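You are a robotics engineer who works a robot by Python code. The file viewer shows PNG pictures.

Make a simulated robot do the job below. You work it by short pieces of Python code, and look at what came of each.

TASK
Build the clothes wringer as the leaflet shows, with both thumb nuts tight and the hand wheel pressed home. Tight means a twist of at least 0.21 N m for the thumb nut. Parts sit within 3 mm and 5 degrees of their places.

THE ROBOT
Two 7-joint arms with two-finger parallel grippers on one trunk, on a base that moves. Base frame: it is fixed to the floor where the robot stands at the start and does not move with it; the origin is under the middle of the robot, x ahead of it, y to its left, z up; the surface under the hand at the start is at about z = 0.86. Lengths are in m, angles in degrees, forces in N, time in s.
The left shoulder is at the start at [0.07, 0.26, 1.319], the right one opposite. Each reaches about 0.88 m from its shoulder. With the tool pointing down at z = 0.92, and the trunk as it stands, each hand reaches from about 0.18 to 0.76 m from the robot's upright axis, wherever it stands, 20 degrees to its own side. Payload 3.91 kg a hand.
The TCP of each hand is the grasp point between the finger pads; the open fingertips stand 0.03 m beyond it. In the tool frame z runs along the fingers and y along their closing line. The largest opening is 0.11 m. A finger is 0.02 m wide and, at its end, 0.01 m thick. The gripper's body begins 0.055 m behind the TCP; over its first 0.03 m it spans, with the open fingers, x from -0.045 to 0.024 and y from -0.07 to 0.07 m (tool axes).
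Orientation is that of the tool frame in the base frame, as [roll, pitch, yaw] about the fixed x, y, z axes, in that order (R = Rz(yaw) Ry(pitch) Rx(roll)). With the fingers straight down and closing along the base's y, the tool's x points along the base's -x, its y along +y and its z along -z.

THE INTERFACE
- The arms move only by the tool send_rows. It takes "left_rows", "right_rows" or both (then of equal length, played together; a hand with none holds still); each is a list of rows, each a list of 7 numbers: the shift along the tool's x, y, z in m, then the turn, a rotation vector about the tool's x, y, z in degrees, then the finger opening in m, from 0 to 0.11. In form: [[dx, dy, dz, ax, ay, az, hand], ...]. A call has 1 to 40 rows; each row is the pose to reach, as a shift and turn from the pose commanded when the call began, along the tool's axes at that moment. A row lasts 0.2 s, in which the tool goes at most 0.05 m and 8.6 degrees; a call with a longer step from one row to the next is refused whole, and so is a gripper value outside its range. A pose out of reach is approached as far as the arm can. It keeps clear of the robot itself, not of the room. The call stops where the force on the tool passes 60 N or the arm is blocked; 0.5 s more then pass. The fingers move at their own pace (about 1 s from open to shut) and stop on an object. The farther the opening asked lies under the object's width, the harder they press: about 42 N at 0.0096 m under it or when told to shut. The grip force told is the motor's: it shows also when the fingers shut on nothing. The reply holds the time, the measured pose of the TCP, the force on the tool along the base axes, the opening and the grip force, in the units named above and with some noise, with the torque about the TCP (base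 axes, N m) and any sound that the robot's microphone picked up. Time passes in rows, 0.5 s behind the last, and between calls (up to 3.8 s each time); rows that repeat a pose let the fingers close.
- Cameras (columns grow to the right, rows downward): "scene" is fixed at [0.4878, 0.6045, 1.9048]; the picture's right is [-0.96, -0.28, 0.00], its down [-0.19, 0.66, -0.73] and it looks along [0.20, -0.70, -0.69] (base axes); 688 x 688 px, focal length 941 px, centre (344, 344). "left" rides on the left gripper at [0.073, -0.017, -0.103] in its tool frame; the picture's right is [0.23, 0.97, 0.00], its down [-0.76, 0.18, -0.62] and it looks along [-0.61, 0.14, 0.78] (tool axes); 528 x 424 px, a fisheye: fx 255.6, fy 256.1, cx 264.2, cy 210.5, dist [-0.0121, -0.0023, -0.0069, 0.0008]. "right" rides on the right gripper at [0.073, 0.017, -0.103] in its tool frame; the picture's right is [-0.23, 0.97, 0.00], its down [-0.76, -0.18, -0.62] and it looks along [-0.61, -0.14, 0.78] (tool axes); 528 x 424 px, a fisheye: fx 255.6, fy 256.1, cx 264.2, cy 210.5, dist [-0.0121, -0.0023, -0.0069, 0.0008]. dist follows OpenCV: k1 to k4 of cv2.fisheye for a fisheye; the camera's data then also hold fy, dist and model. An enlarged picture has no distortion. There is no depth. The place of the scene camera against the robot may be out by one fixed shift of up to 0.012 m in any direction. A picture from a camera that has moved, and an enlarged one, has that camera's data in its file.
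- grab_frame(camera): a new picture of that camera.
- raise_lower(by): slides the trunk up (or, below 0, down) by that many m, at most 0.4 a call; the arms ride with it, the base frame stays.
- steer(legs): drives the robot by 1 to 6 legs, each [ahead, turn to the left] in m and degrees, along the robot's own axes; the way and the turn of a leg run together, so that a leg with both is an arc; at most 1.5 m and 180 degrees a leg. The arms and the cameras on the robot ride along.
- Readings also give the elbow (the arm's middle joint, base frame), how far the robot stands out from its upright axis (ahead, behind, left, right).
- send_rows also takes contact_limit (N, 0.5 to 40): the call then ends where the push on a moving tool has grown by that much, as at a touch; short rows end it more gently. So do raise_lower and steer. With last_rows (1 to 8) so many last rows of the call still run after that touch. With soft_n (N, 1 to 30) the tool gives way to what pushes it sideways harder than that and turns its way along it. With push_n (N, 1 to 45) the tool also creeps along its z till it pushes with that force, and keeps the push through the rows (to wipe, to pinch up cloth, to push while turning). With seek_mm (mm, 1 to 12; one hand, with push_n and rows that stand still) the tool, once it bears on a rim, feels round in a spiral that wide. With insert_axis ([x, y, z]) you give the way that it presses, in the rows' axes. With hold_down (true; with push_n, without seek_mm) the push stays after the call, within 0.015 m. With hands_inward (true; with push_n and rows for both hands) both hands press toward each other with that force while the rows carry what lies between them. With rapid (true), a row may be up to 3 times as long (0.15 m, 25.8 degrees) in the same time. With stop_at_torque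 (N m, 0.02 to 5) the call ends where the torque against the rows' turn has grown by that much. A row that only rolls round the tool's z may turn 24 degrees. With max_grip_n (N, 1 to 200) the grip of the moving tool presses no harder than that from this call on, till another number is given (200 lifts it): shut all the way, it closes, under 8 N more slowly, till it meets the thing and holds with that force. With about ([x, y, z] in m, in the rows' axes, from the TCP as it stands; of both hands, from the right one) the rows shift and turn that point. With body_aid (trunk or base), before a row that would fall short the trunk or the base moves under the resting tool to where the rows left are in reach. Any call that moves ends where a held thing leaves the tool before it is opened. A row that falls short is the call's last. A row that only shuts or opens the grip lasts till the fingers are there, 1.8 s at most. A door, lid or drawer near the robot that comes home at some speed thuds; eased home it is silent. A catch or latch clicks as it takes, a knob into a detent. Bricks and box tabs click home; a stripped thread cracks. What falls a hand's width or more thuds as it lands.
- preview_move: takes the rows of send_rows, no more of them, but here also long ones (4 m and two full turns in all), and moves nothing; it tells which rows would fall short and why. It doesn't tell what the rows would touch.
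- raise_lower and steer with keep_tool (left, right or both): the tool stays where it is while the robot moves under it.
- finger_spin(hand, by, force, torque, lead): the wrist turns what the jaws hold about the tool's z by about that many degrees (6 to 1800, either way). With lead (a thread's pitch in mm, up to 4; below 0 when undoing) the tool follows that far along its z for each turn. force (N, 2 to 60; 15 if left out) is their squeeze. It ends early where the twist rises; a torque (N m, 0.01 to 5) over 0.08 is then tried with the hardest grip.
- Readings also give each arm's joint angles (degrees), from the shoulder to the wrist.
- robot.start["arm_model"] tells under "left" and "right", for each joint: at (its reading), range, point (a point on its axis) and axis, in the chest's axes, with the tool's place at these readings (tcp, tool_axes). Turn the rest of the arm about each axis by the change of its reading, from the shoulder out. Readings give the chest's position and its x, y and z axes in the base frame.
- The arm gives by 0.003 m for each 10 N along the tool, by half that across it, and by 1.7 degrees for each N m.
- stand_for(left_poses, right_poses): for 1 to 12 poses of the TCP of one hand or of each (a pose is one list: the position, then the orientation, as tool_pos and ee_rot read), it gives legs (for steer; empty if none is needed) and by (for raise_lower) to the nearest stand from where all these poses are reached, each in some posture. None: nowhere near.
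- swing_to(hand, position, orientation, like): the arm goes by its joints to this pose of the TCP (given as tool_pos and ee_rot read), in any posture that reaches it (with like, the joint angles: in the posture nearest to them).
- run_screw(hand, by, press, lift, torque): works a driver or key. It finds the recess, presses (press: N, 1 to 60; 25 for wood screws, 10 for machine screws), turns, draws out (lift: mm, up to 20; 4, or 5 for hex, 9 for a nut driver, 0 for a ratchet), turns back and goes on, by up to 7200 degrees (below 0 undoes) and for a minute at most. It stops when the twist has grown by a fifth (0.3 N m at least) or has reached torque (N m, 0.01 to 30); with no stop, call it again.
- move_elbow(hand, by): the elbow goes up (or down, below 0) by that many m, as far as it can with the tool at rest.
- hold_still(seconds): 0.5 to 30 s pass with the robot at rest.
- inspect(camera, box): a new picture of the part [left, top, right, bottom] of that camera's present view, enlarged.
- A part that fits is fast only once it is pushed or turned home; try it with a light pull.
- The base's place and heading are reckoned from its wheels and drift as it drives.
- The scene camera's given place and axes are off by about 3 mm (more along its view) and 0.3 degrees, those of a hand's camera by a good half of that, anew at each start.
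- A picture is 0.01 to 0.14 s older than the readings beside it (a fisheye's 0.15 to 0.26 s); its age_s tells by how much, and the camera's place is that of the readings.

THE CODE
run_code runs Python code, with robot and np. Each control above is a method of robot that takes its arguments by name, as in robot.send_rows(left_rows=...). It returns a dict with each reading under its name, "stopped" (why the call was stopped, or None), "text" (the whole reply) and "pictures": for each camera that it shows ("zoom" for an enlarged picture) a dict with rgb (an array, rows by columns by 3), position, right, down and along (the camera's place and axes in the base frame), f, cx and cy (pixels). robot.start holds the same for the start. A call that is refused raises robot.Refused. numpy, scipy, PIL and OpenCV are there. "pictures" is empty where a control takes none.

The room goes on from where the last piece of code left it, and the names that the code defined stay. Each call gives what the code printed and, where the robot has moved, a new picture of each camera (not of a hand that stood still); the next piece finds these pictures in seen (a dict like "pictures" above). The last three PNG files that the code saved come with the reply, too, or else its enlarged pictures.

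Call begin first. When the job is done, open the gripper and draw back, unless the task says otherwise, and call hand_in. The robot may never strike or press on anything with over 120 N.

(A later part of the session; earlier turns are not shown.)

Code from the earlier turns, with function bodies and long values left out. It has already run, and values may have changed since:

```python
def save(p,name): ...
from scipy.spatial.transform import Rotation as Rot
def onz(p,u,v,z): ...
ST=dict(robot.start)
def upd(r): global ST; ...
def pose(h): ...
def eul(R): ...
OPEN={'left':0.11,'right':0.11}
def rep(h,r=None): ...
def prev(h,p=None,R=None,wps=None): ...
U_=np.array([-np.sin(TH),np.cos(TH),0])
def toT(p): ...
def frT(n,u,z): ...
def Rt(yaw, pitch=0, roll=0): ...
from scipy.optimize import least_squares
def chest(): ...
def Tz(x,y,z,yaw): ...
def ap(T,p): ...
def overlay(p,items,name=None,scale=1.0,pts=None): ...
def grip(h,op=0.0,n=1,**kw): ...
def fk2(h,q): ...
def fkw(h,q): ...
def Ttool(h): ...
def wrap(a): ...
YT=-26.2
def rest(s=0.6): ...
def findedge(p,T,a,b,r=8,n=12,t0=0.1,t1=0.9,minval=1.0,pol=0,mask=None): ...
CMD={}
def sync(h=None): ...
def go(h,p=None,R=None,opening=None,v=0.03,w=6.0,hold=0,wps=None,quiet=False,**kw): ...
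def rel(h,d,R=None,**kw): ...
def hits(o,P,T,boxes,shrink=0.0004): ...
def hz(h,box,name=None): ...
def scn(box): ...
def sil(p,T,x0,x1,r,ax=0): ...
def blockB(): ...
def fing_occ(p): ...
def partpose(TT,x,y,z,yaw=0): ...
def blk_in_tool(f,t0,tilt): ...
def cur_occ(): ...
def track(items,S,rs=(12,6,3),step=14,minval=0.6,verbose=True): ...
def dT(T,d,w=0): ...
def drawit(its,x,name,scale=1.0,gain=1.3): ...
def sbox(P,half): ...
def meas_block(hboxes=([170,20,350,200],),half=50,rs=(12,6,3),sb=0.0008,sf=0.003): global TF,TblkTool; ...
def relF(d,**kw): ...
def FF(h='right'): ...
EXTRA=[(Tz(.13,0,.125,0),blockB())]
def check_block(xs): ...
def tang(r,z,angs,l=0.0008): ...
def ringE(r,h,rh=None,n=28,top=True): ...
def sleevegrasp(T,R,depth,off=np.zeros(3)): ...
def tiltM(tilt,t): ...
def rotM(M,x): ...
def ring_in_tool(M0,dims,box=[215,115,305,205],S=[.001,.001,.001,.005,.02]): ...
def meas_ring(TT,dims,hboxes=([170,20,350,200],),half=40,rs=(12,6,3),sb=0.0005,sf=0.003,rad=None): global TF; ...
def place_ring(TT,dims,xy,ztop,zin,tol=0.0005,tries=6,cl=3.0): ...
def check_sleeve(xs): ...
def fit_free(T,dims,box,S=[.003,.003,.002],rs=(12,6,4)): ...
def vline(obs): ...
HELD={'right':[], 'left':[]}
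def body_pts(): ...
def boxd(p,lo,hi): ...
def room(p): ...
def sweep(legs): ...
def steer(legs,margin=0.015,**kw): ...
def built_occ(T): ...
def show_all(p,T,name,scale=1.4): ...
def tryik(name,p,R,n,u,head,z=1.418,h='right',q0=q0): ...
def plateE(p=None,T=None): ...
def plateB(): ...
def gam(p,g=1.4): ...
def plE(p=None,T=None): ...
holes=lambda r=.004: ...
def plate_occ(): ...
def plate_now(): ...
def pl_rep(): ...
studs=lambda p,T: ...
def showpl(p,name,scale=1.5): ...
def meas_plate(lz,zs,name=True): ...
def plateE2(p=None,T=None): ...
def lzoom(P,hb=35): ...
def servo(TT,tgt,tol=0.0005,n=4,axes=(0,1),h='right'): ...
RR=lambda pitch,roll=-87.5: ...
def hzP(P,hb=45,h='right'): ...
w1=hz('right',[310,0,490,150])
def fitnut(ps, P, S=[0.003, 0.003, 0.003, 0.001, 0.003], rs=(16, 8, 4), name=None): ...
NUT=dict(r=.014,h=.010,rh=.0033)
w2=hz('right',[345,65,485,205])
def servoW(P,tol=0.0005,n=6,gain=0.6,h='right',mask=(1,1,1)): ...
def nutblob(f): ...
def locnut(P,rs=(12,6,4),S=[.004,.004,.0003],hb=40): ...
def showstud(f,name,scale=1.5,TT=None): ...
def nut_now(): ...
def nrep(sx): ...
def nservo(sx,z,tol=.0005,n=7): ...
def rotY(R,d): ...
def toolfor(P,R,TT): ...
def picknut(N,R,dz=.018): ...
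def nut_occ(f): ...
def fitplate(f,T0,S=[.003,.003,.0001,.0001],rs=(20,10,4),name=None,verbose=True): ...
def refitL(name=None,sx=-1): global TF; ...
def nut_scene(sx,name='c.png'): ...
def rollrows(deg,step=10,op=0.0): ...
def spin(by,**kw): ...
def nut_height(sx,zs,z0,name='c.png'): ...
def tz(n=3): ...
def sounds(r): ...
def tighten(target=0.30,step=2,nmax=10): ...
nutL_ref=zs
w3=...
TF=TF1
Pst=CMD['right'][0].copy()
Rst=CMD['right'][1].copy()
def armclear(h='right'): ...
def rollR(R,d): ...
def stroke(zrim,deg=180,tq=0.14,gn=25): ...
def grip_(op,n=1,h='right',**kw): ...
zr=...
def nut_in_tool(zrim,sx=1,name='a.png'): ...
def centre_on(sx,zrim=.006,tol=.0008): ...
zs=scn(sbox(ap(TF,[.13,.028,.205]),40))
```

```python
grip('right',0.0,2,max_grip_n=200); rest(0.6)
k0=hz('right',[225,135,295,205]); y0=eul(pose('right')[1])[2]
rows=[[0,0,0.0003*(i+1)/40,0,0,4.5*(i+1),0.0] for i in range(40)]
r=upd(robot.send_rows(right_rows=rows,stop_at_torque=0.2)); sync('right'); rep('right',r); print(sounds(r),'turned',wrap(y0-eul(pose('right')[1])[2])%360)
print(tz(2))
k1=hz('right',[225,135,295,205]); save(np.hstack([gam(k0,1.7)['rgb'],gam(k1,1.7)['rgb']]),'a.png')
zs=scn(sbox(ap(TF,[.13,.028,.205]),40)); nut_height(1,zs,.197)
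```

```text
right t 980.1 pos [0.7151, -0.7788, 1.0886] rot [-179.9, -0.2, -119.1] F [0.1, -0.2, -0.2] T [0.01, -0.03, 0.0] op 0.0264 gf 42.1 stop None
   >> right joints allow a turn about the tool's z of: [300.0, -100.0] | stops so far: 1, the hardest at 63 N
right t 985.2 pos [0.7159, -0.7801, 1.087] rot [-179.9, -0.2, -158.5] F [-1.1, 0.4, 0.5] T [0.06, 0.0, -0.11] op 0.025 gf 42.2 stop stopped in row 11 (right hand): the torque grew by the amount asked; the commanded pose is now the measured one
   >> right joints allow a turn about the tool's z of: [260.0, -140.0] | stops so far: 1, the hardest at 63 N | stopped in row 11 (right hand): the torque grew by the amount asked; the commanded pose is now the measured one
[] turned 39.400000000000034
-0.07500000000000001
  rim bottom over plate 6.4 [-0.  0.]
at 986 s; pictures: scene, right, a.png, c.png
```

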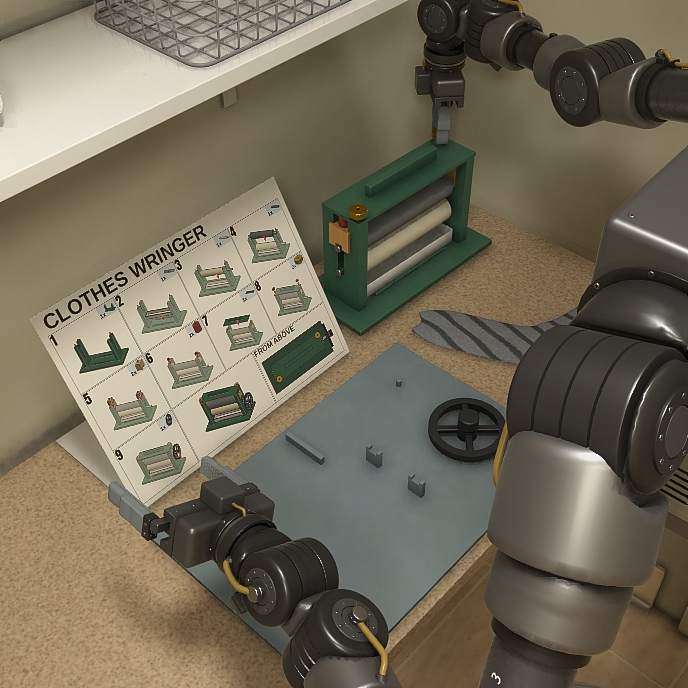

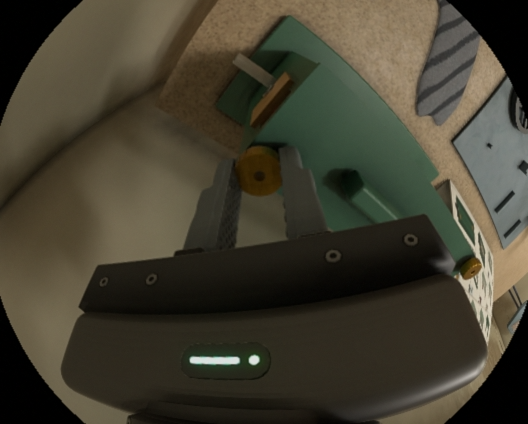

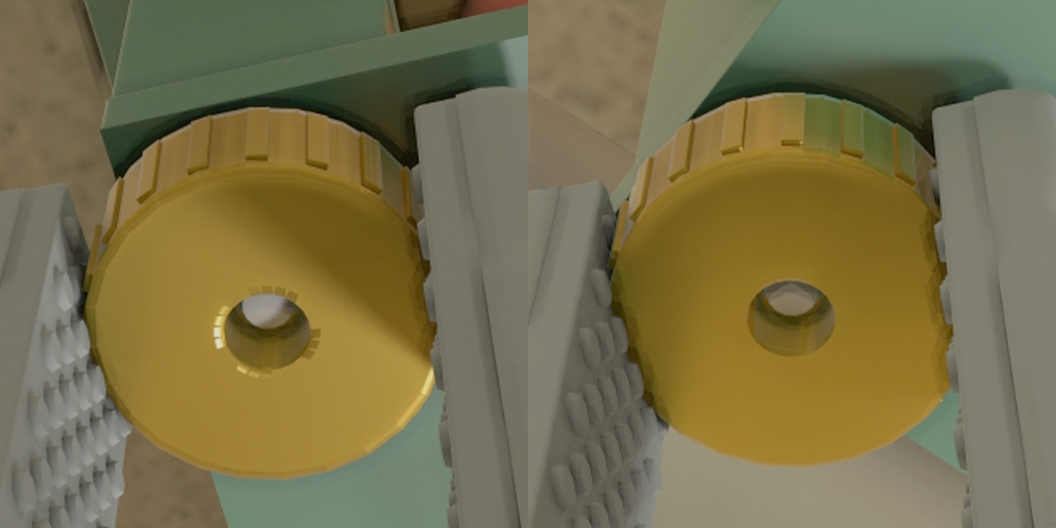

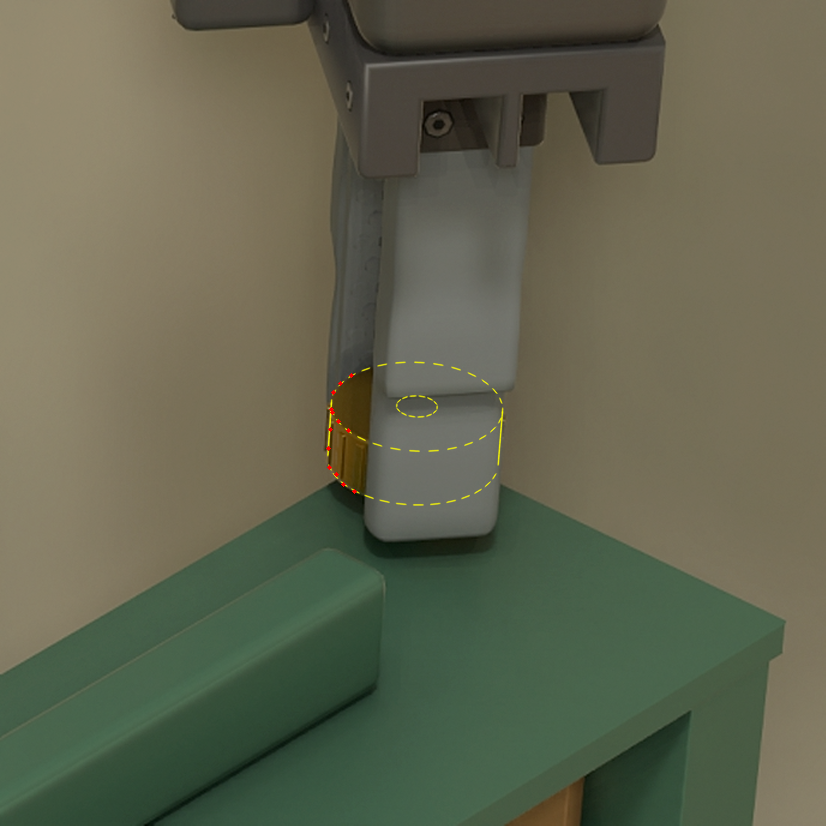

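```python
def tighten2(target=0.30,step=2,nmax=20,need=2):
    ok=0
    for i in range(nmax):
        r=upd(robot.send_rows(right_rows=[[0,0,0,0,0,step/2,0],[0,0,0,0,0,step,0]],stop_at_torque=0.38)); t1=ST['right_ft_torque'][2]
        print(i,'yaw',round(eul(pose('right')[1])[2],1),'Tz',t1,'op',ST['right_opening'],'F',ST['right_force'],'STOP' if r['stopped'] else '',sounds(r))
        ok+=t1>=target
        if ok>=need or t1>0.42: break
    sync('right')
tighten2()
k2=hz('right',[225,135,295,205]); save(np.hstack([gam(k1,1.7)['rgb'],gam(k2,1.7)['rgb']]),'a.png')
```

```text
0 yaw -159.4 Tz 0.22 op 0.025 F [-0.5, -0.9, -1.1]  []
1 yaw -161.5 Tz 0.22 op 0.025 F [0.2, 0.2, 0.0]  []
2 yaw -163.6 Tz 0.25 op 0.025 F [0.8, -3.0, -0.2]  []
3 yaw -165.3 Tz 0.23 op 0.025 F [0.4, -2.4, 0.3]  []
4 yaw -167.5 Tz 0.25 op 0.025 F [2.5, -1.7, 0.9]  []
5 yaw -169.6 Tz 0.23 op 0.025 F [0.9, -4.8, 0.8]  []
6 yaw -171.5 Tz 0.26 op 0.025 F [1.2, -0.7, 0.4]  []
7 yaw -173.6 Tz 0.18 op 0.025 F [0.2, -0.8, 1.4]  []
8 yaw -175.3 Tz 0.27 op 0.025 F [-0.5, 0.4, 1.0]  []
9 yaw -177.4 Tz 0.21 op 0.025 F [1.4, -0.7, 1.1]  []
10 yaw -179.3 Tz 0.32 op 0.025 F [1.1, -1.3, 1.9]  []
11 yaw 178.6 Tz 0.3 op 0.025 F [3.5, 0.0, 0.5]  []
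at 994 s; pictures: scene, right, a.png
```

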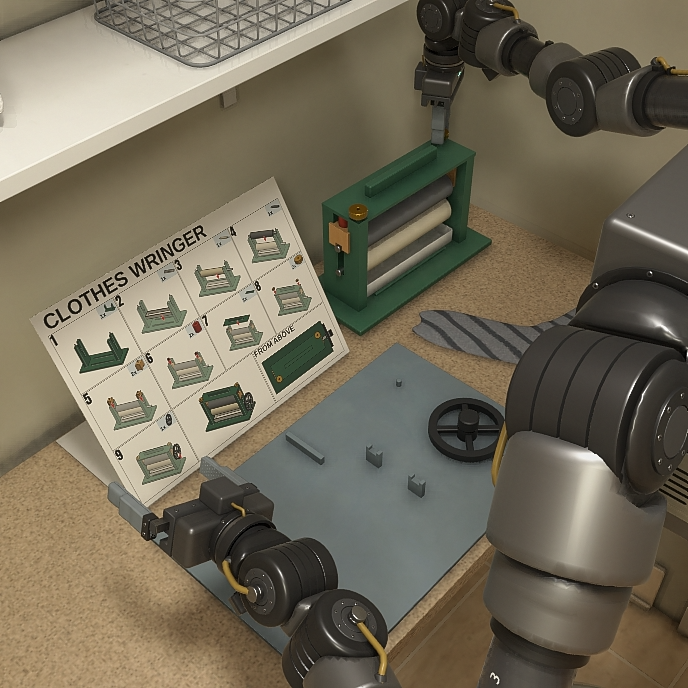

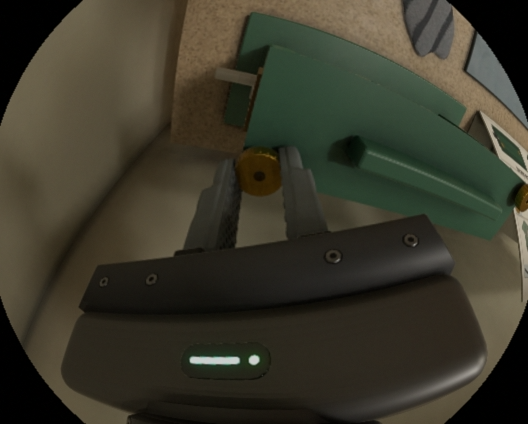

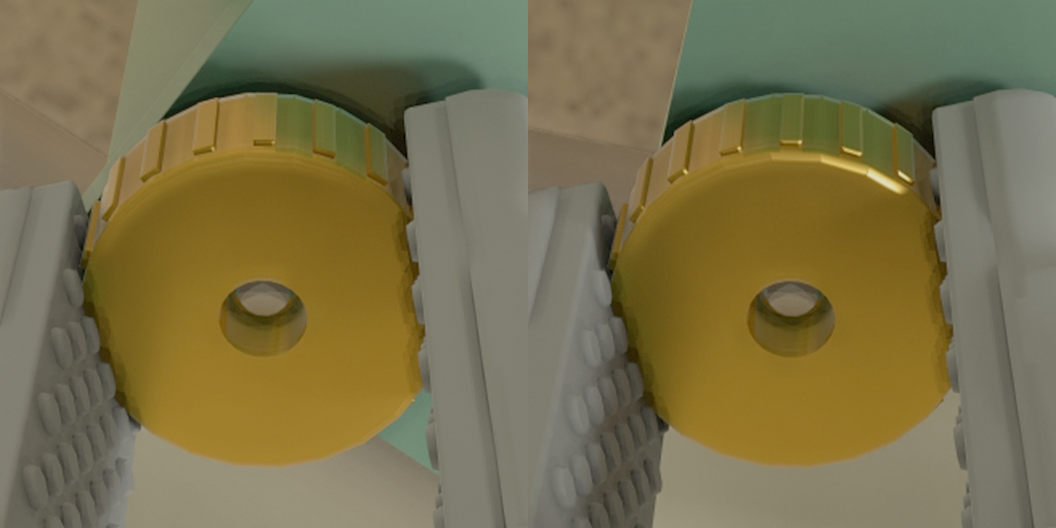

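```python
tighten2(target=0.34,nmax=6,need=2)
grip_(0.043); rest(0.5); sync('right')
rel('right',[0,0,.028],v=0.01,quiet=True); rest(0.5)
nutR_ref=scn(sbox(ap(TF,[.13,.028,.205]),40)); nut_height(1,nutR_ref,.197)
zl=scn(sbox(ap(TF,[-.13,-.028,.205]),40))
save(np.hstack([gam(nutL_ref,1.3)['rgb'][250:470,240:470],gam(zl,1.3)['rgb'][250:470,240:470]]).repeat(2,0).repeat(2,1),'a.png')
EXTRA.append((Tz(.13,.028,.191,0),[((-.014,-.014,0),(.014,.014,.016))])); HELD['right']=[]
```

```text
0 yaw 176.8 Tz 0.29 op 0.025 F [2.4, -0.2, 1.3]  []
1 yaw 174.5 Tz 0.19 op 0.025 F [0.5, 1.7, -0.4]  []
2 yaw 172.8 Tz 0.26 op 0.025 F [0.2, -0.6, -0.6]  []
3 yaw 170.3 Tz 0.1 op 0.025 F [0.7, -0.6, 0.0]  []
4 yaw 168.5 Tz 0.33 op 0.025 F [0.2, 2.1, 0.1]  []
5 yaw 166.6 Tz 0.33 op 0.025 F [-0.7, 0.2, 2.5]  []
  rim bottom over plate 6.3 [-0.1  0.1]
at 1001 s; pictures: scene, right, c.png, a.png
```

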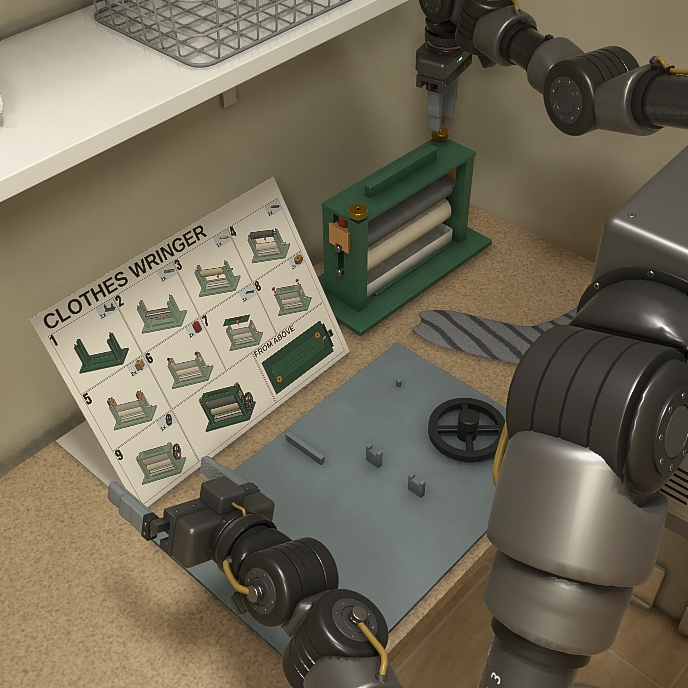

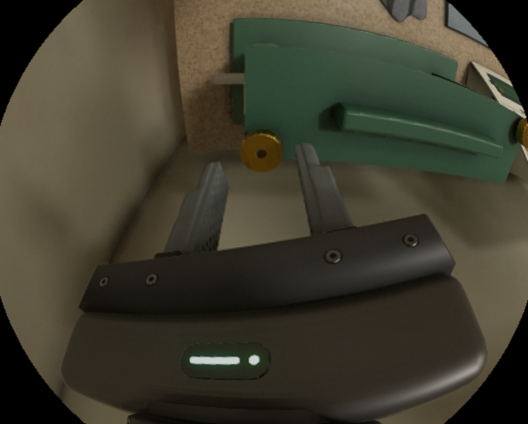

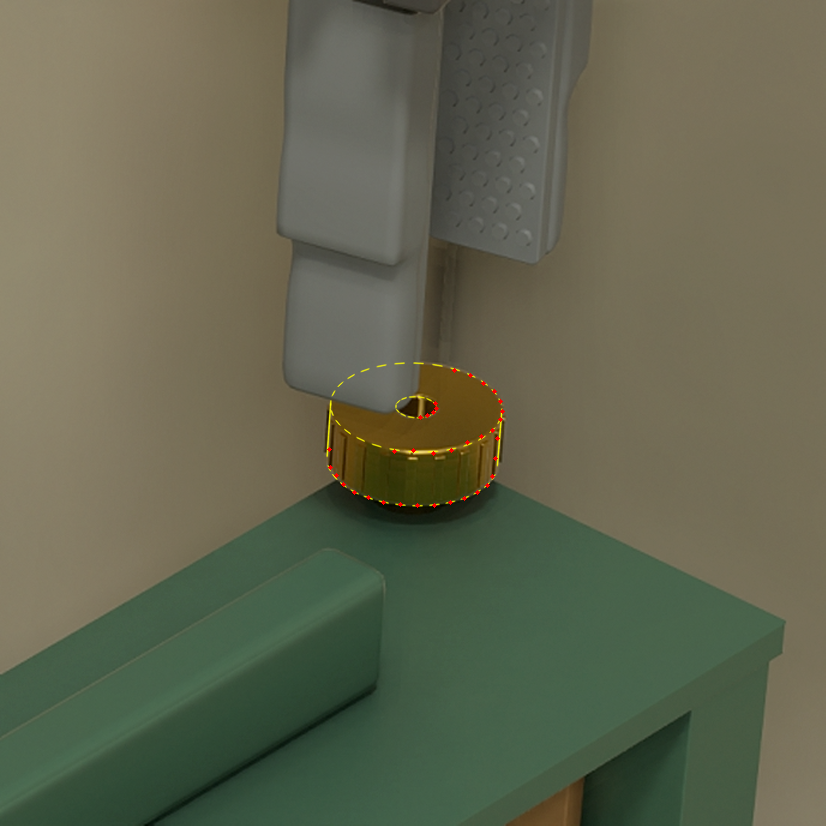

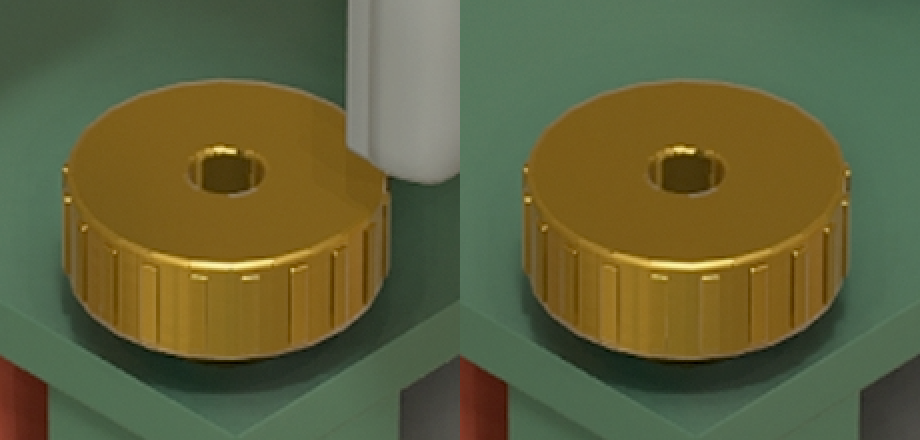

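```python
W=[(ap(TF,[.125,.0,.262]),RR(4,-45)),(ap(TF,[.11,-.05,.262]),RR(15,-80)),(frT(.86,-.32,1.11),RR(27))]
r=prev('right',wps=W)
if 'every' in r['text']: go('right',wps=W,v=0.02,w=6); rest(0.5)
print(ST['right_joint angles'])
WH=dict(R=.055,r=.0435,zr=.014,rb=.0155,zb=.0365)
def wheelE(p,T,W=None):
    W=W or WH; o=ap(np.linalg.inv(T),p['position']); a0=np.arctan2(o[1],o[0]); A=np.linspace(0,2*np.pi,40,endpoint=False)
    E=tang(W['R'],W['zr'],A,.0012)+tang(W['r'],W['zr'],A,.0012)+tang(W['rb'],W['zb'],A[::2],.0008)+tang(W['R'],0,a0+np.linspace(-1.2,1.2,14),.0012)+sil(p,T,W['zr'],W['zb'],W['rb'],ax=2)
    return E
Tw=Tz(*frT(.644,-.021,.867),0)
for p,nm in((w2,'a.png'),(w3,'b.png'),(w1,'c.png')):
    overlay(gam(p,1.8),[(Tw,wheelE(p,Tw),(255,255,0))],nm,scale=1.6)
```

```text
every row is in reach
right t 1005.0 pos [0.6306, -0.6664, 1.1092] rot [-153.0, 1.1, -118.6] F [0.6, 0.2, 0.4] T [-0.02, 0.01, 0.0] op 0.043 gf 0.2 stop None
   >> right joints allow a turn about the tool's z of: [60.0, -90.0] | stops so far: 1, the hardest at 63 N
[34.2, -8.9, 42.4, 105.4, -40.6, -108.5, -89.2]
at 1005 s; pictures: scene, right, a.png, b.png, c.png
```

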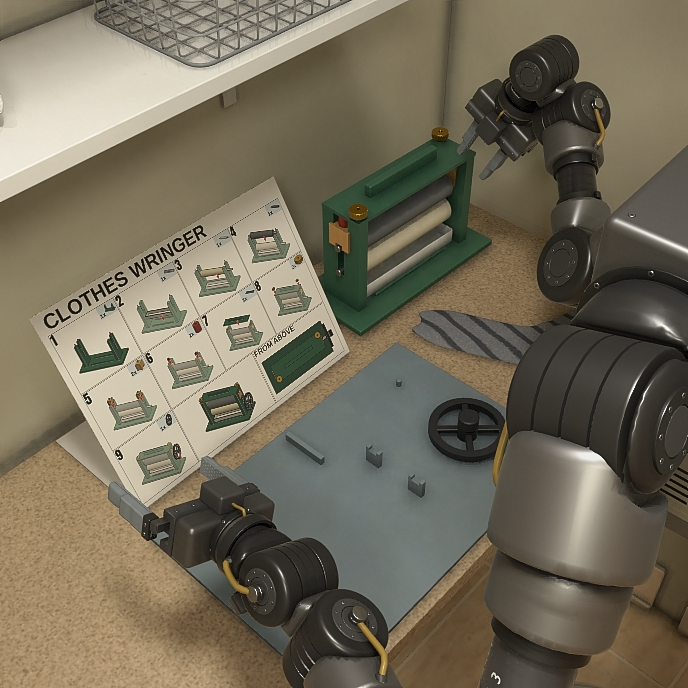

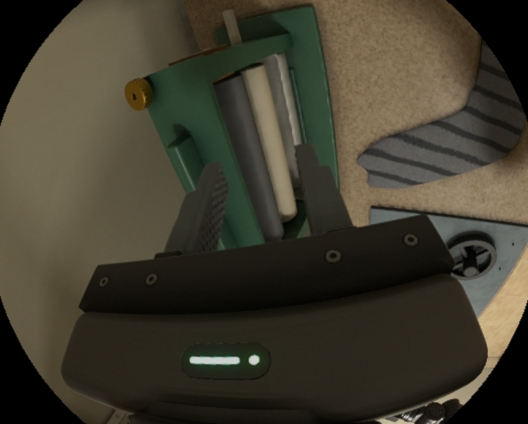

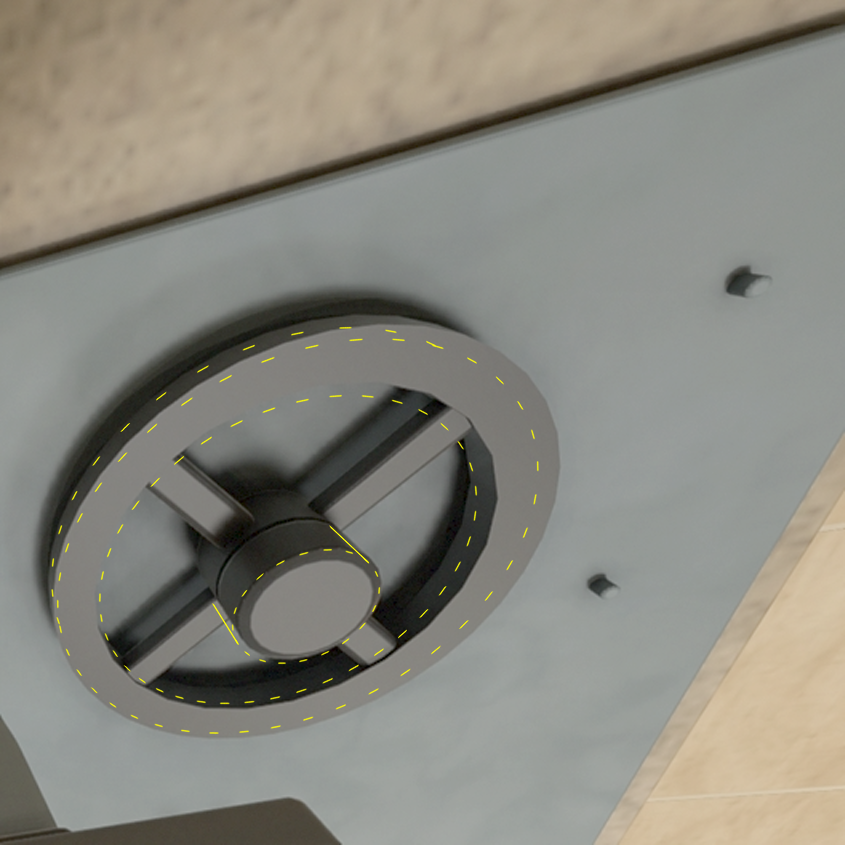

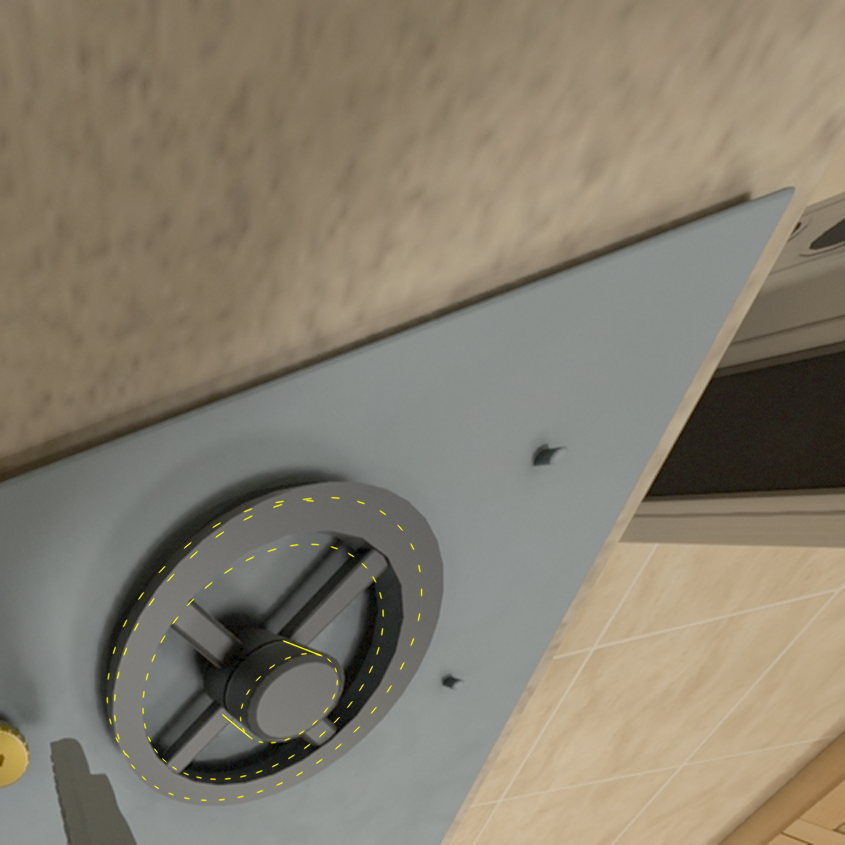

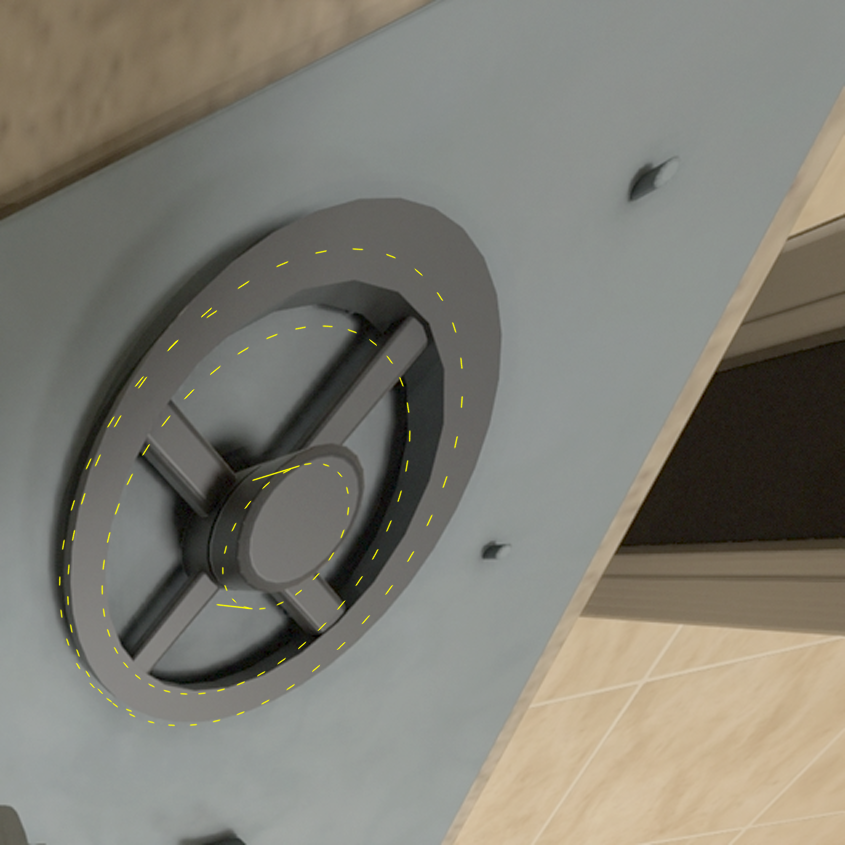

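```python
yF=np.degrees(np.arctan2(TF[1,0],TF[0,0])); print(yF, toT(ap(TF,[.2,0,.0776])))
q0=np.array([30,10,0,70,0,-50,70.])
def mountpose(X,p):
    R=Rt(yF+90,p,90); return ap(TF,[X,0,.0776])-R[:,2]*0.015,R
print((TF[:3,:3].T@mountpose(.2,55)[1]).round(2))
for n in(.1,.15,.2,.25):
    for p in(45,60):
        q=tryik('mount %d'%p,*mountpose(.216,p),n,.058,-25,q0=q0)
for n in(-.2,-.15,-.1,-.05):
    for z in(1.418,1.32):
        tryik('edge',frT(.535,-.2,.889),Rt(YT,90),n,.05,-25,z,q0=np.array([30,10,0,70,0,0,0.]))
for n,hd in((-.05,-5),(0,-5),(0,-15),(0.03,-12),(-.05,-12)):
    tryik('pick',frT(.644,-.021,.92),RR(0),n,.05,hd,q0=np.array([30,0,0,70,0,-90,-80.]))
    tryik('put',frT(.55,-.2,.92),RR(0),n,.05,hd,q0=np.array([30,0,0,70,0,-90,-80.]))
```

```text
-118.76997390465928 [ 0.9553 -0.4518  0.9388]
[[-1.   -0.    0.  ]
 [ 0.    0.57  0.82]
 [-0.    0.82 -0.57]]
mount 45 (0.1, 0.058, -25, 1.418) [ 53.  13.  49.  25.  -0. -37.  45.] e 0.0732 elb [ 0.49 -0.34  1.26] clr [0.04 0.26 0.35 0.15]
mount 60 (0.1, 0.058, -25, 1.418) [ 58.  10.  94.  25.  -1. -30.  -2.] e 0.0654 elb [ 0.47 -0.34  1.23] clr [0.04 0.27 0.37 0.13]
mount 45 (0.15, 0.058, -25, 1.418) [ 58.  20.  52.   6.  -0. -27.  38.] e 0.0373 elb [ 0.52 -0.3   1.21] clr [0.03 0.23 0.34 0.14]
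mount 60 (0.15, 0.058, -25, 1.418) [ 56.  20. 100.   5.  -1. -22.  -7.] e 0.0313 elb [ 0.53 -0.3   1.22] clr [0.03 0.24 0.34 0.11]
mount 45 (0.2, 0.058, -25, 1.418) [ 46.  21.  27.  24. -19. -32.  74.] e 0.0 elb [ 0.55 -0.34  1.2 ] clr [0.01 0.2  0.35 0.13]
mount 60 (0.2, 0.058, -25, 1.418) [ 41.  21.  28.  25. -25. -14.  76.] e 0.0 elb [ 0.53 -0.34  1.17] clr [0.01 0.22 0.38 0.1 ]
mount 45 (0.25, 0.058, -25, 1.418) [ 33.  17.  33.  50. -26. -44.  81.] e 0.0 elb [ 0.54 -0.32  1.13] clr [0.01 0.2  0.38 0.13]
mount 60 (0.25, 0.058, -25, 1.418) [ 28.  17.  33.  50. -30. -24.  83.] e 0.0 elb [ 0.52 -0.32  1.11] clr [0.01 0.22 0.4  0.1 ]
edge (-0.2, 0.05, -25, 1.418) [39.  0.  2.  5.  0. 45. -1.] e 0.0205 elb [ 0.09 -0.2   1.11] clr [ 0.25  0.66  0.63 -0.01]
edge (-0.2, 0.05, -25, 1.32) [22.  1. -2. 56.  2. 12.  2.] e 0.0001 elb [ 0.05 -0.21  0.98] clr [ 0.25  0.65  0.64 -0.03]
edge (-0.15, 0.05, -25, 1.418) [23.  0. -1. 35.  3. 32.  2.] e 0.0 elb [ 0.1  -0.2   1.08] clr [ 0.25  0.65  0.64 -0.03]
edge (-0.15, 0.05, -25, 1.32) [13.  1. -2. 70.  3.  7.  1.] e 0.0001 elb [ 0.04 -0.21  0.96] clr [ 0.25  0.65  0.64 -0.03]
edge (-0.1, 0.05, -25, 1.418) [11.  0. -2. 52.  3. 26.  2.] e 0.0001 elb [ 0.08 -0.21  1.05] clr [ 0.25  0.65  0.64 -0.03]
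edge (-0.1, 0.05, -25, 1.32) [ 5.  1. -2. 80.  3.  5.  1.] e 0.0 elb [ 0.04 -0.21  0.95] clr [ 0.25  0.65  0.64 -0.03]
edge (-0.05, 0.05, -25, 1.418) [ 3.  0. -2. 64.  3. 24.  2.] e 0.0001 elb [ 0.07 -0.21  1.04] clr [ 0.25  0.65  0.64 -0.03]
edge (-0.05, 0.05, -25, 1.32) [-3.  1. -2. 89.  3.  4.  1.] e 0.0 elb [ 0.04 -0.21  0.94] clr [ 0.25  0.65  0.64 -0.03]
pick (-0.05, 0.05, -5, 1.418) [ 35.   3.   4.  57.   4. -93. -76.] e 0.0 elb [ 0.34 -0.1   1.13] clr [0.29 0.4  0.31 0.14]
put (-0.05, 0.05, -5, 1.418) [  15.    7.   25.   88.   -1. -104.  -91.] e 0.0 elb [ 0.24 -0.18  1.06] clr [0.27 0.49 0.38 0.13]
pick (0, 0.05, -5, 1.418) [ 26.   2.   2.  72.   5. -99. -75.] e 0.0 elb [ 0.35 -0.11  1.09] clr [0.29 0.4  0.31 0.14]
put (0, 0.05, -5, 1.418) [   8.    4.   26.   98.    0. -107.  -93.] e 0.0 elb [ 0.25 -0.17  1.05] clr [0.28 0.49 0.38 0.12]
pick (0, 0.05, -15, 1.418) [ 35.  -4.  -6.  58.   4. -93. -73.] e 0.0 elb [ 0.35 -0.11  1.13] clr [0.27 0.4  0.31 0.14]
put (0, 0.05, -15, 1.418) [  14.    3.   13.   91.   -2. -105.  -87.] e 0.0 elb [ 0.24 -0.19  1.06] clr [0.27 0.49 0.38 0.13]
pick (0.03, 0.05, -12, 1.418) [ 27.  -2.  -6.  72.   5. -99. -73.] e 0.0 elb [ 0.35 -0.12  1.09] clr [0.28 0.4  0.31 0.14]
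put (0.03, 0.05, -12, 1.418) [   8.    2.   17.   99.   -1. -107.  -89.] e 0.0 elb [ 0.25 -0.19  1.05] clr [0.27 0.49 0.38 0.12]
pick (-0.05, 0.05, -12, 1.418) [ 43.  -2.  -2.  44.   4. -86. -75.] e 0.0001 elb [ 0.35 -0.1   1.16] clr [0.28 0.4  0.31 0.14]
put (-0.05, 0.05, -12, 1.418) [  20.    5.   16.   82.   -2. -102.  -88.] e 0.0 elb [ 0.24 -0.19  1.07] clr [0.27 0.49 0.38 0.14]
at 1005 s; pictures: none, as the robot has not moved
```

```python
q=np.array(ST['right_joint angles']); pF,RF_,pts=fkw('right',q); Tt=Ttool('right'); Ti=np.linalg.inv(Tt)
c,A=chest(); _,_,_,axs=fk2('right',q); axs=axs@A.T
for i in range(3,7): print(i+1,ap(Ti,pts[i]).round(3),(Tt[:3,:3].T@axs[i]).round(2))
zs=scn(sbox(pts[5],120))
def cylE(P,a,r,l0,l1,p):
    z=np.array(a)/np.linalg.norm(a); x=np.cross(z,[.3,.5,.8]); x/=np.linalg.norm(x); T=np.eye(4); T[:3,:3]=np.c_[x,np.cross(z,x),z]; T[:3,3]=P
    A_=np.linspace(0,2*np.pi,25); E=[((r*np.cos(a),r*np.sin(a),l),(r*np.cos(b),r*np.sin(b),l)) for l in(l0,l1) for a,b in zip(A_,A_[1:])]+sil(p,T,l0,l1,r,ax=2); return T,E
it=[cylE(pts[5],axs[5],.05,-.05,.05,zs)+((255,255,0),), cylE(Tt[:3,3],Tt[:3,2],.045,-.235,-.1,zs)+((0,255,255),)]
overlay(gam(zs,1.5),it,'a.png',1.3,pts=list(pts[3:]))
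```

```text
4 [-0.147  0.252 -0.14 ] [0.77 0.6  0.21]
5 [ 0.001  0.072 -0.167] [-0.01 -0.32  0.95]
6 [-0.    -0.001 -0.192] [ 1.   -0.02  0.  ]
7 [-0.    -0.001 -0.137] [-0. -0.  1.]
at 1005 s; pictures: a.png
```

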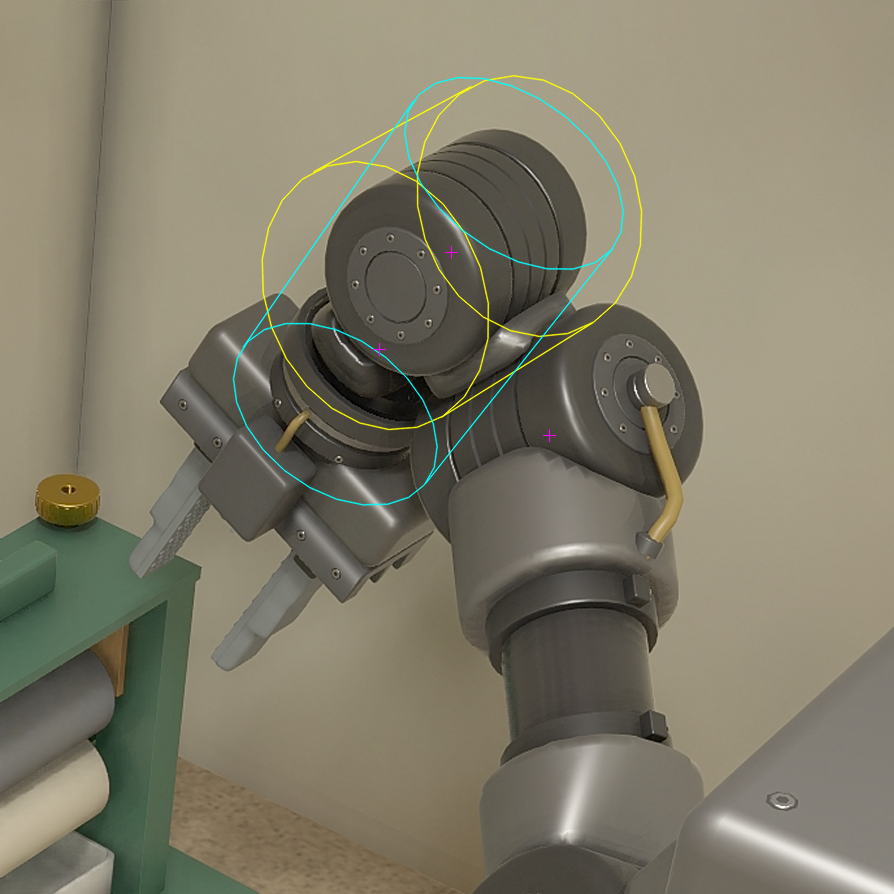

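```python
steer([[-.272,0]])
print(toT(pose('right')[0]))
r=prev('right',frT(.66,-.2,1.0),RR(10))
if 'every' in r['text']: go('right',frT(.66,-.2,1.0),RR(10),quiet=True)
print(ST['right_joint angles'])
steer([[0,13]])
print(toT(pose('right')[0]))
Wc=frT(.643,-.022,.867)
r=prev('right',wps=[(Wc+[0,0,.11],RR(0)),(Wc+[0,0,.05],RR(0))])
```

```text
sweep {'frame': 0.035, 'rwall': 0.11, 'bwall': 0.202, 'shelf': 0.179, 'table': 0.122, 'parts': 0.083, 'leaflet': 0.185}
(array([0.0071, 0.05  ]), -25.2) None [0.623, 0.284, 0.561, 0.486]
[ 0.5919 -0.328   1.1099]
every row is in reach
[36.2, 0.0, 8.1, 69.8, -34.5, -96.9, -59.5]
sweep {'frame': 0.169, 'rwall': 0.252, 'bwall': 0.327, 'shelf': 0.239, 'table': 0.094, 'parts': 0.052, 'leaflet': 0.162}
(array([0.0059, 0.0504]), -12.5) None [0.695, 0.284, 0.561, 0.359]
[ 0.6963 -0.0475  1.0015]
every row is in reach
at 1012 s; pictures: scene, right, left
```

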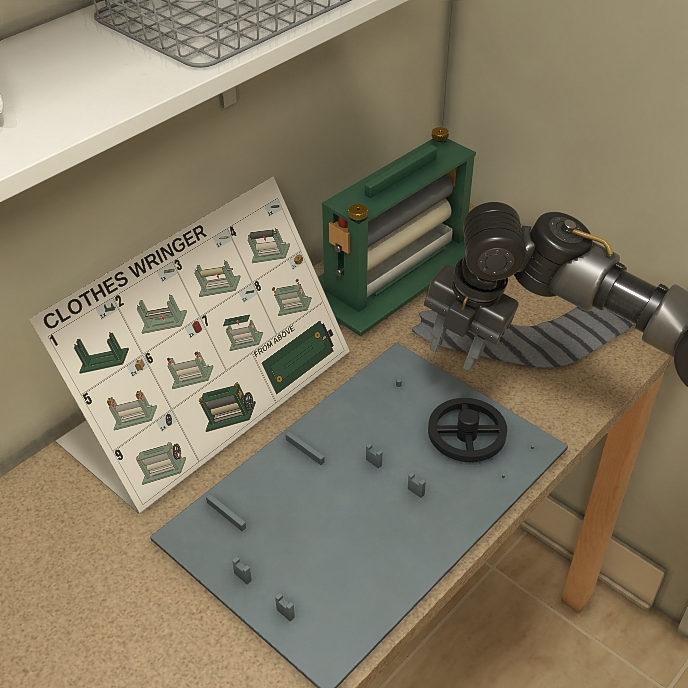

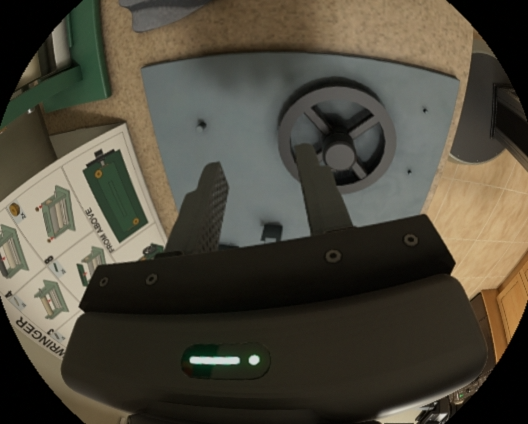

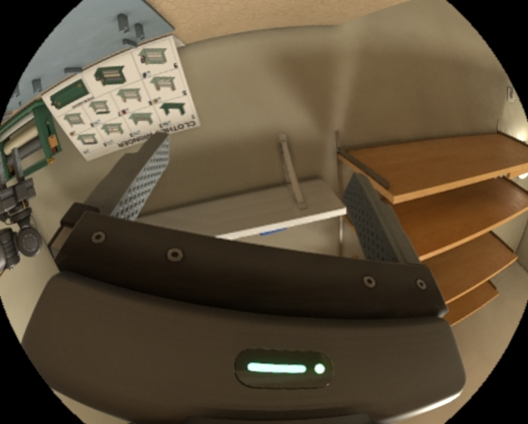

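```python
rest(0.5); wa=hzP(Wc+[0,0,.02],72); edge_a=hz('right',[330,0,528,198])
go('right',Wc+[0,0,.12]+U_*.05,RR(0),opening=0.07,quiet=True); rest(0.7); wb=hzP(Wc+[0,0,.02],85)
go('right',Wc+[0,0,.11]-U_*.03,RR(0),quiet=True); rest(0.7); wc=hzP(Wc+[0,0,.02],72)
print(ST['right_joint angles'])
def fitwheel(ps,T0,W0,free=('R','r','zr','rb','zb'),rs=(16,8,4)):
    x=np.zeros(2+len(free)); 
    for r in rs:
        W=dict(W0); W.update({k:W0[k]+v for k,v in zip(free,x[2:])}); T=dT(T0,[x[0],x[1],0]); D=[]
        for p in ps:
            oc=[fing_occ(p),(T,[((-.012,-.012,0),(.012,.012,W['zb']-.001))])]
            mask=lambda p,P:any(hits(p['position'],P,a,b,0.0) for a,b in oc)
            o=ap(np.linalg.inv(T),p['position']); a0=np.arctan2(o[1],o[0]); A=np.linspace(0,2*np.pi,48,endpoint=False)
            for kr,kz,AA in(('R','zr',A),('r','zr',A),('rb','zb',a0+np.pi+np.linspace(-1.4,1.4,14))):
                for a,b in tang(W[kr],W[kz],AA,.001):
                    for u,v in findedge(p,T,a,b,r=r,n=1,t0=.5,t1=.5,minval=.8,mask=mask): D.append((p,u,v,kr,kz))
        def f(x):
            W=dict(W0); W.update({k:W0[k]+v for k,v in zip(free,x[2:])}); c=T0[:3,3]+[x[0],x[1],0]
            e=np.array([np.linalg.norm((onz(p,u,v,c[2]+W[kz])-c)[:2])-W[kr] for p,u,v,kr,kz in D])/.0003
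            return np.r_[np.sign(e)*np.sqrt(np.log1p(e**2)),x/.005]
        s=least_squares(f,x,x_scale=.003); x=s.x
    W=dict(W0); W.update({k:round(W0[k]+v,4) for k,v in zip(free,x[2:])}); T=dT(T0,[x[0],x[1],0]); print(toT(T[:3,3]),W,len(D),int((np.abs(s.fun)<1).sum())); return T,W
Tw,WH=fitwheel([wa,wb,wc],Tz(*Wc,0),dict(R=.056,r=.0445,zr=.016,rb=.015,zb=.037))
for p,nm in((wa,'a.png'),(wb,'b.png'),(wc,'c.png')):
    overlay(gam(p,1.8),[(Tw,wheelE(p,Tw),(255,255,0))],nm,scale=1.5)
```

```text
[31.6, -3.2, 10.4, 73.9, -29.0, -106.6, -53.1]
[ 0.6469 -0.0251  0.867 ] {'R': np.float64(0.0549), 'r': np.float64(0.0438), 'zr': np.float64(0.0236), 'rb': np.float64(0.0151), 'zb': np.float64(0.0408)} 233 164
at 1017 s; pictures: scene, right, a.png, b.png, c.png
```

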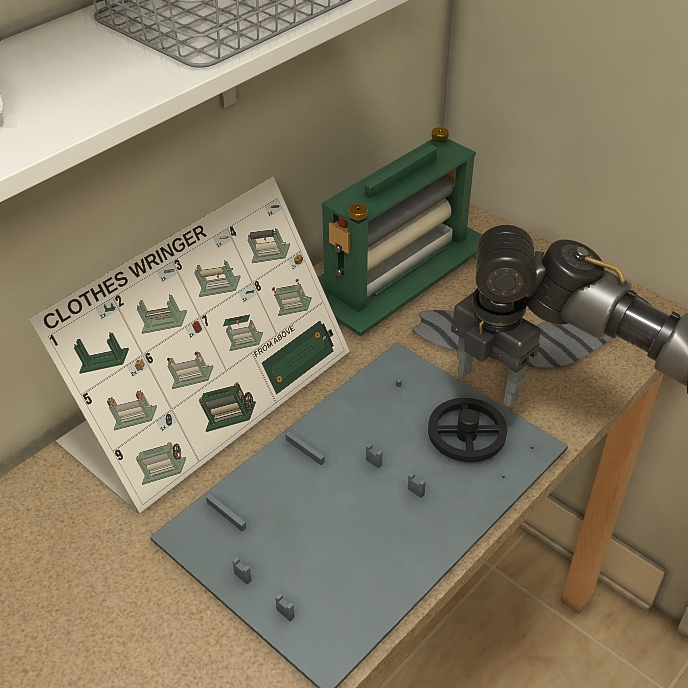

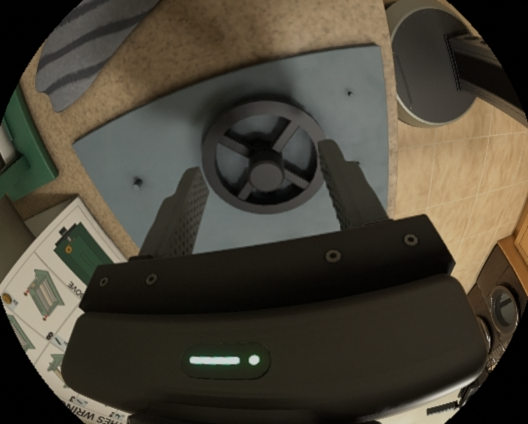

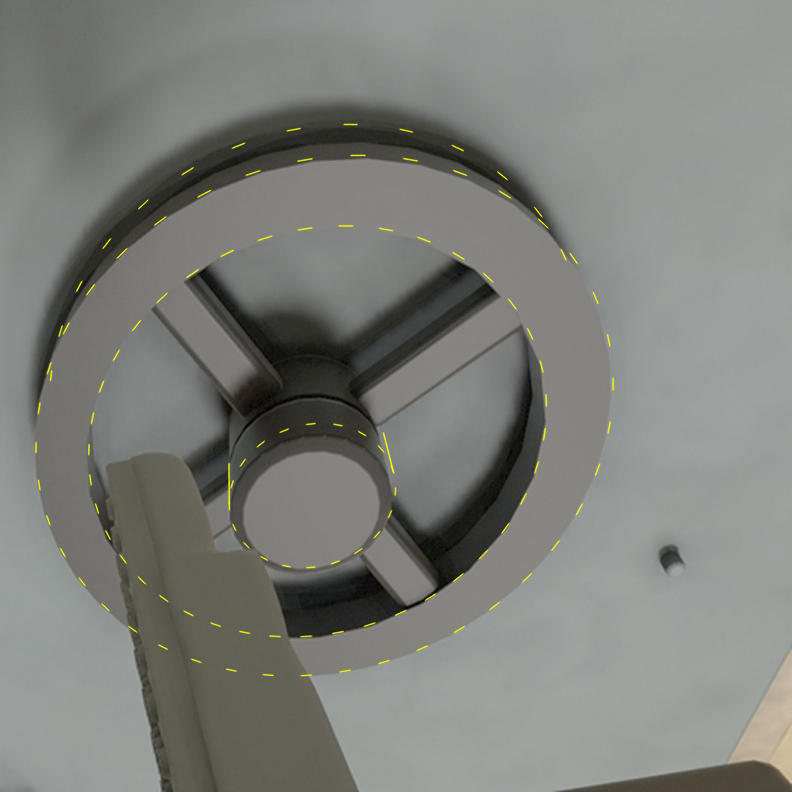

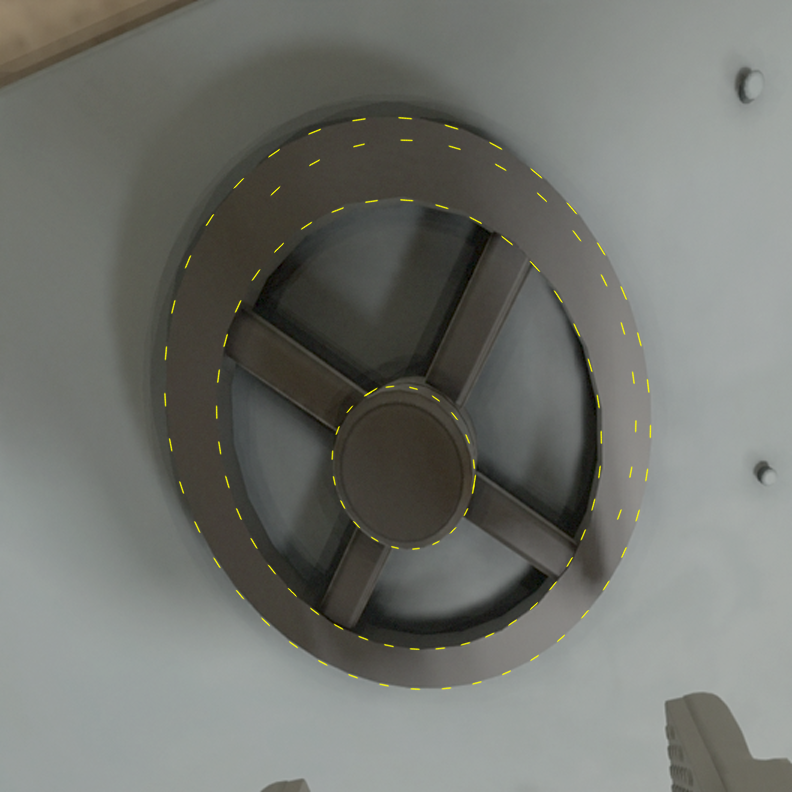

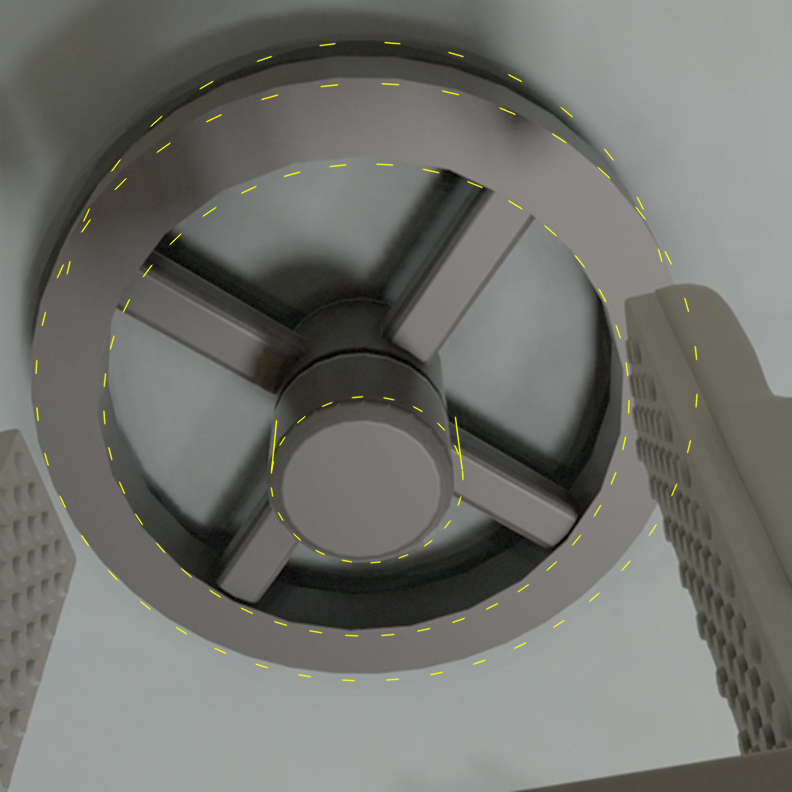

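```python
WH.update(rb=.0147,zb=.043,zr=.023)
r=prev('right',frT(.57,-.15,.97),RR(8))
go('right',frT(.57,-.15,.97),RR(8),quiet=True); rest(0.7); print(ST['right_joint angles'])
e1=hz('right',[130,0,410,280])
pts_=[frT(n,u,.862) for n in(.5,.52,.54,.56,.6) for u in(-.12,-.16,-.2,-.24,-.28)]
overlay(gam(e1,1.2),[],'a.png',1.5,pts=pts_)
zs=scn([470,310,688,528]); overlay(gam(zs,1.1),[],'b.png',1.2,pts=pts_)
```

```text
every row is in reach
[15.5, -5.2, 23.8, 100.4, -33.8, -107.4, -64.7]
at 1019 s; pictures: scene, right, a.png, b.png
```

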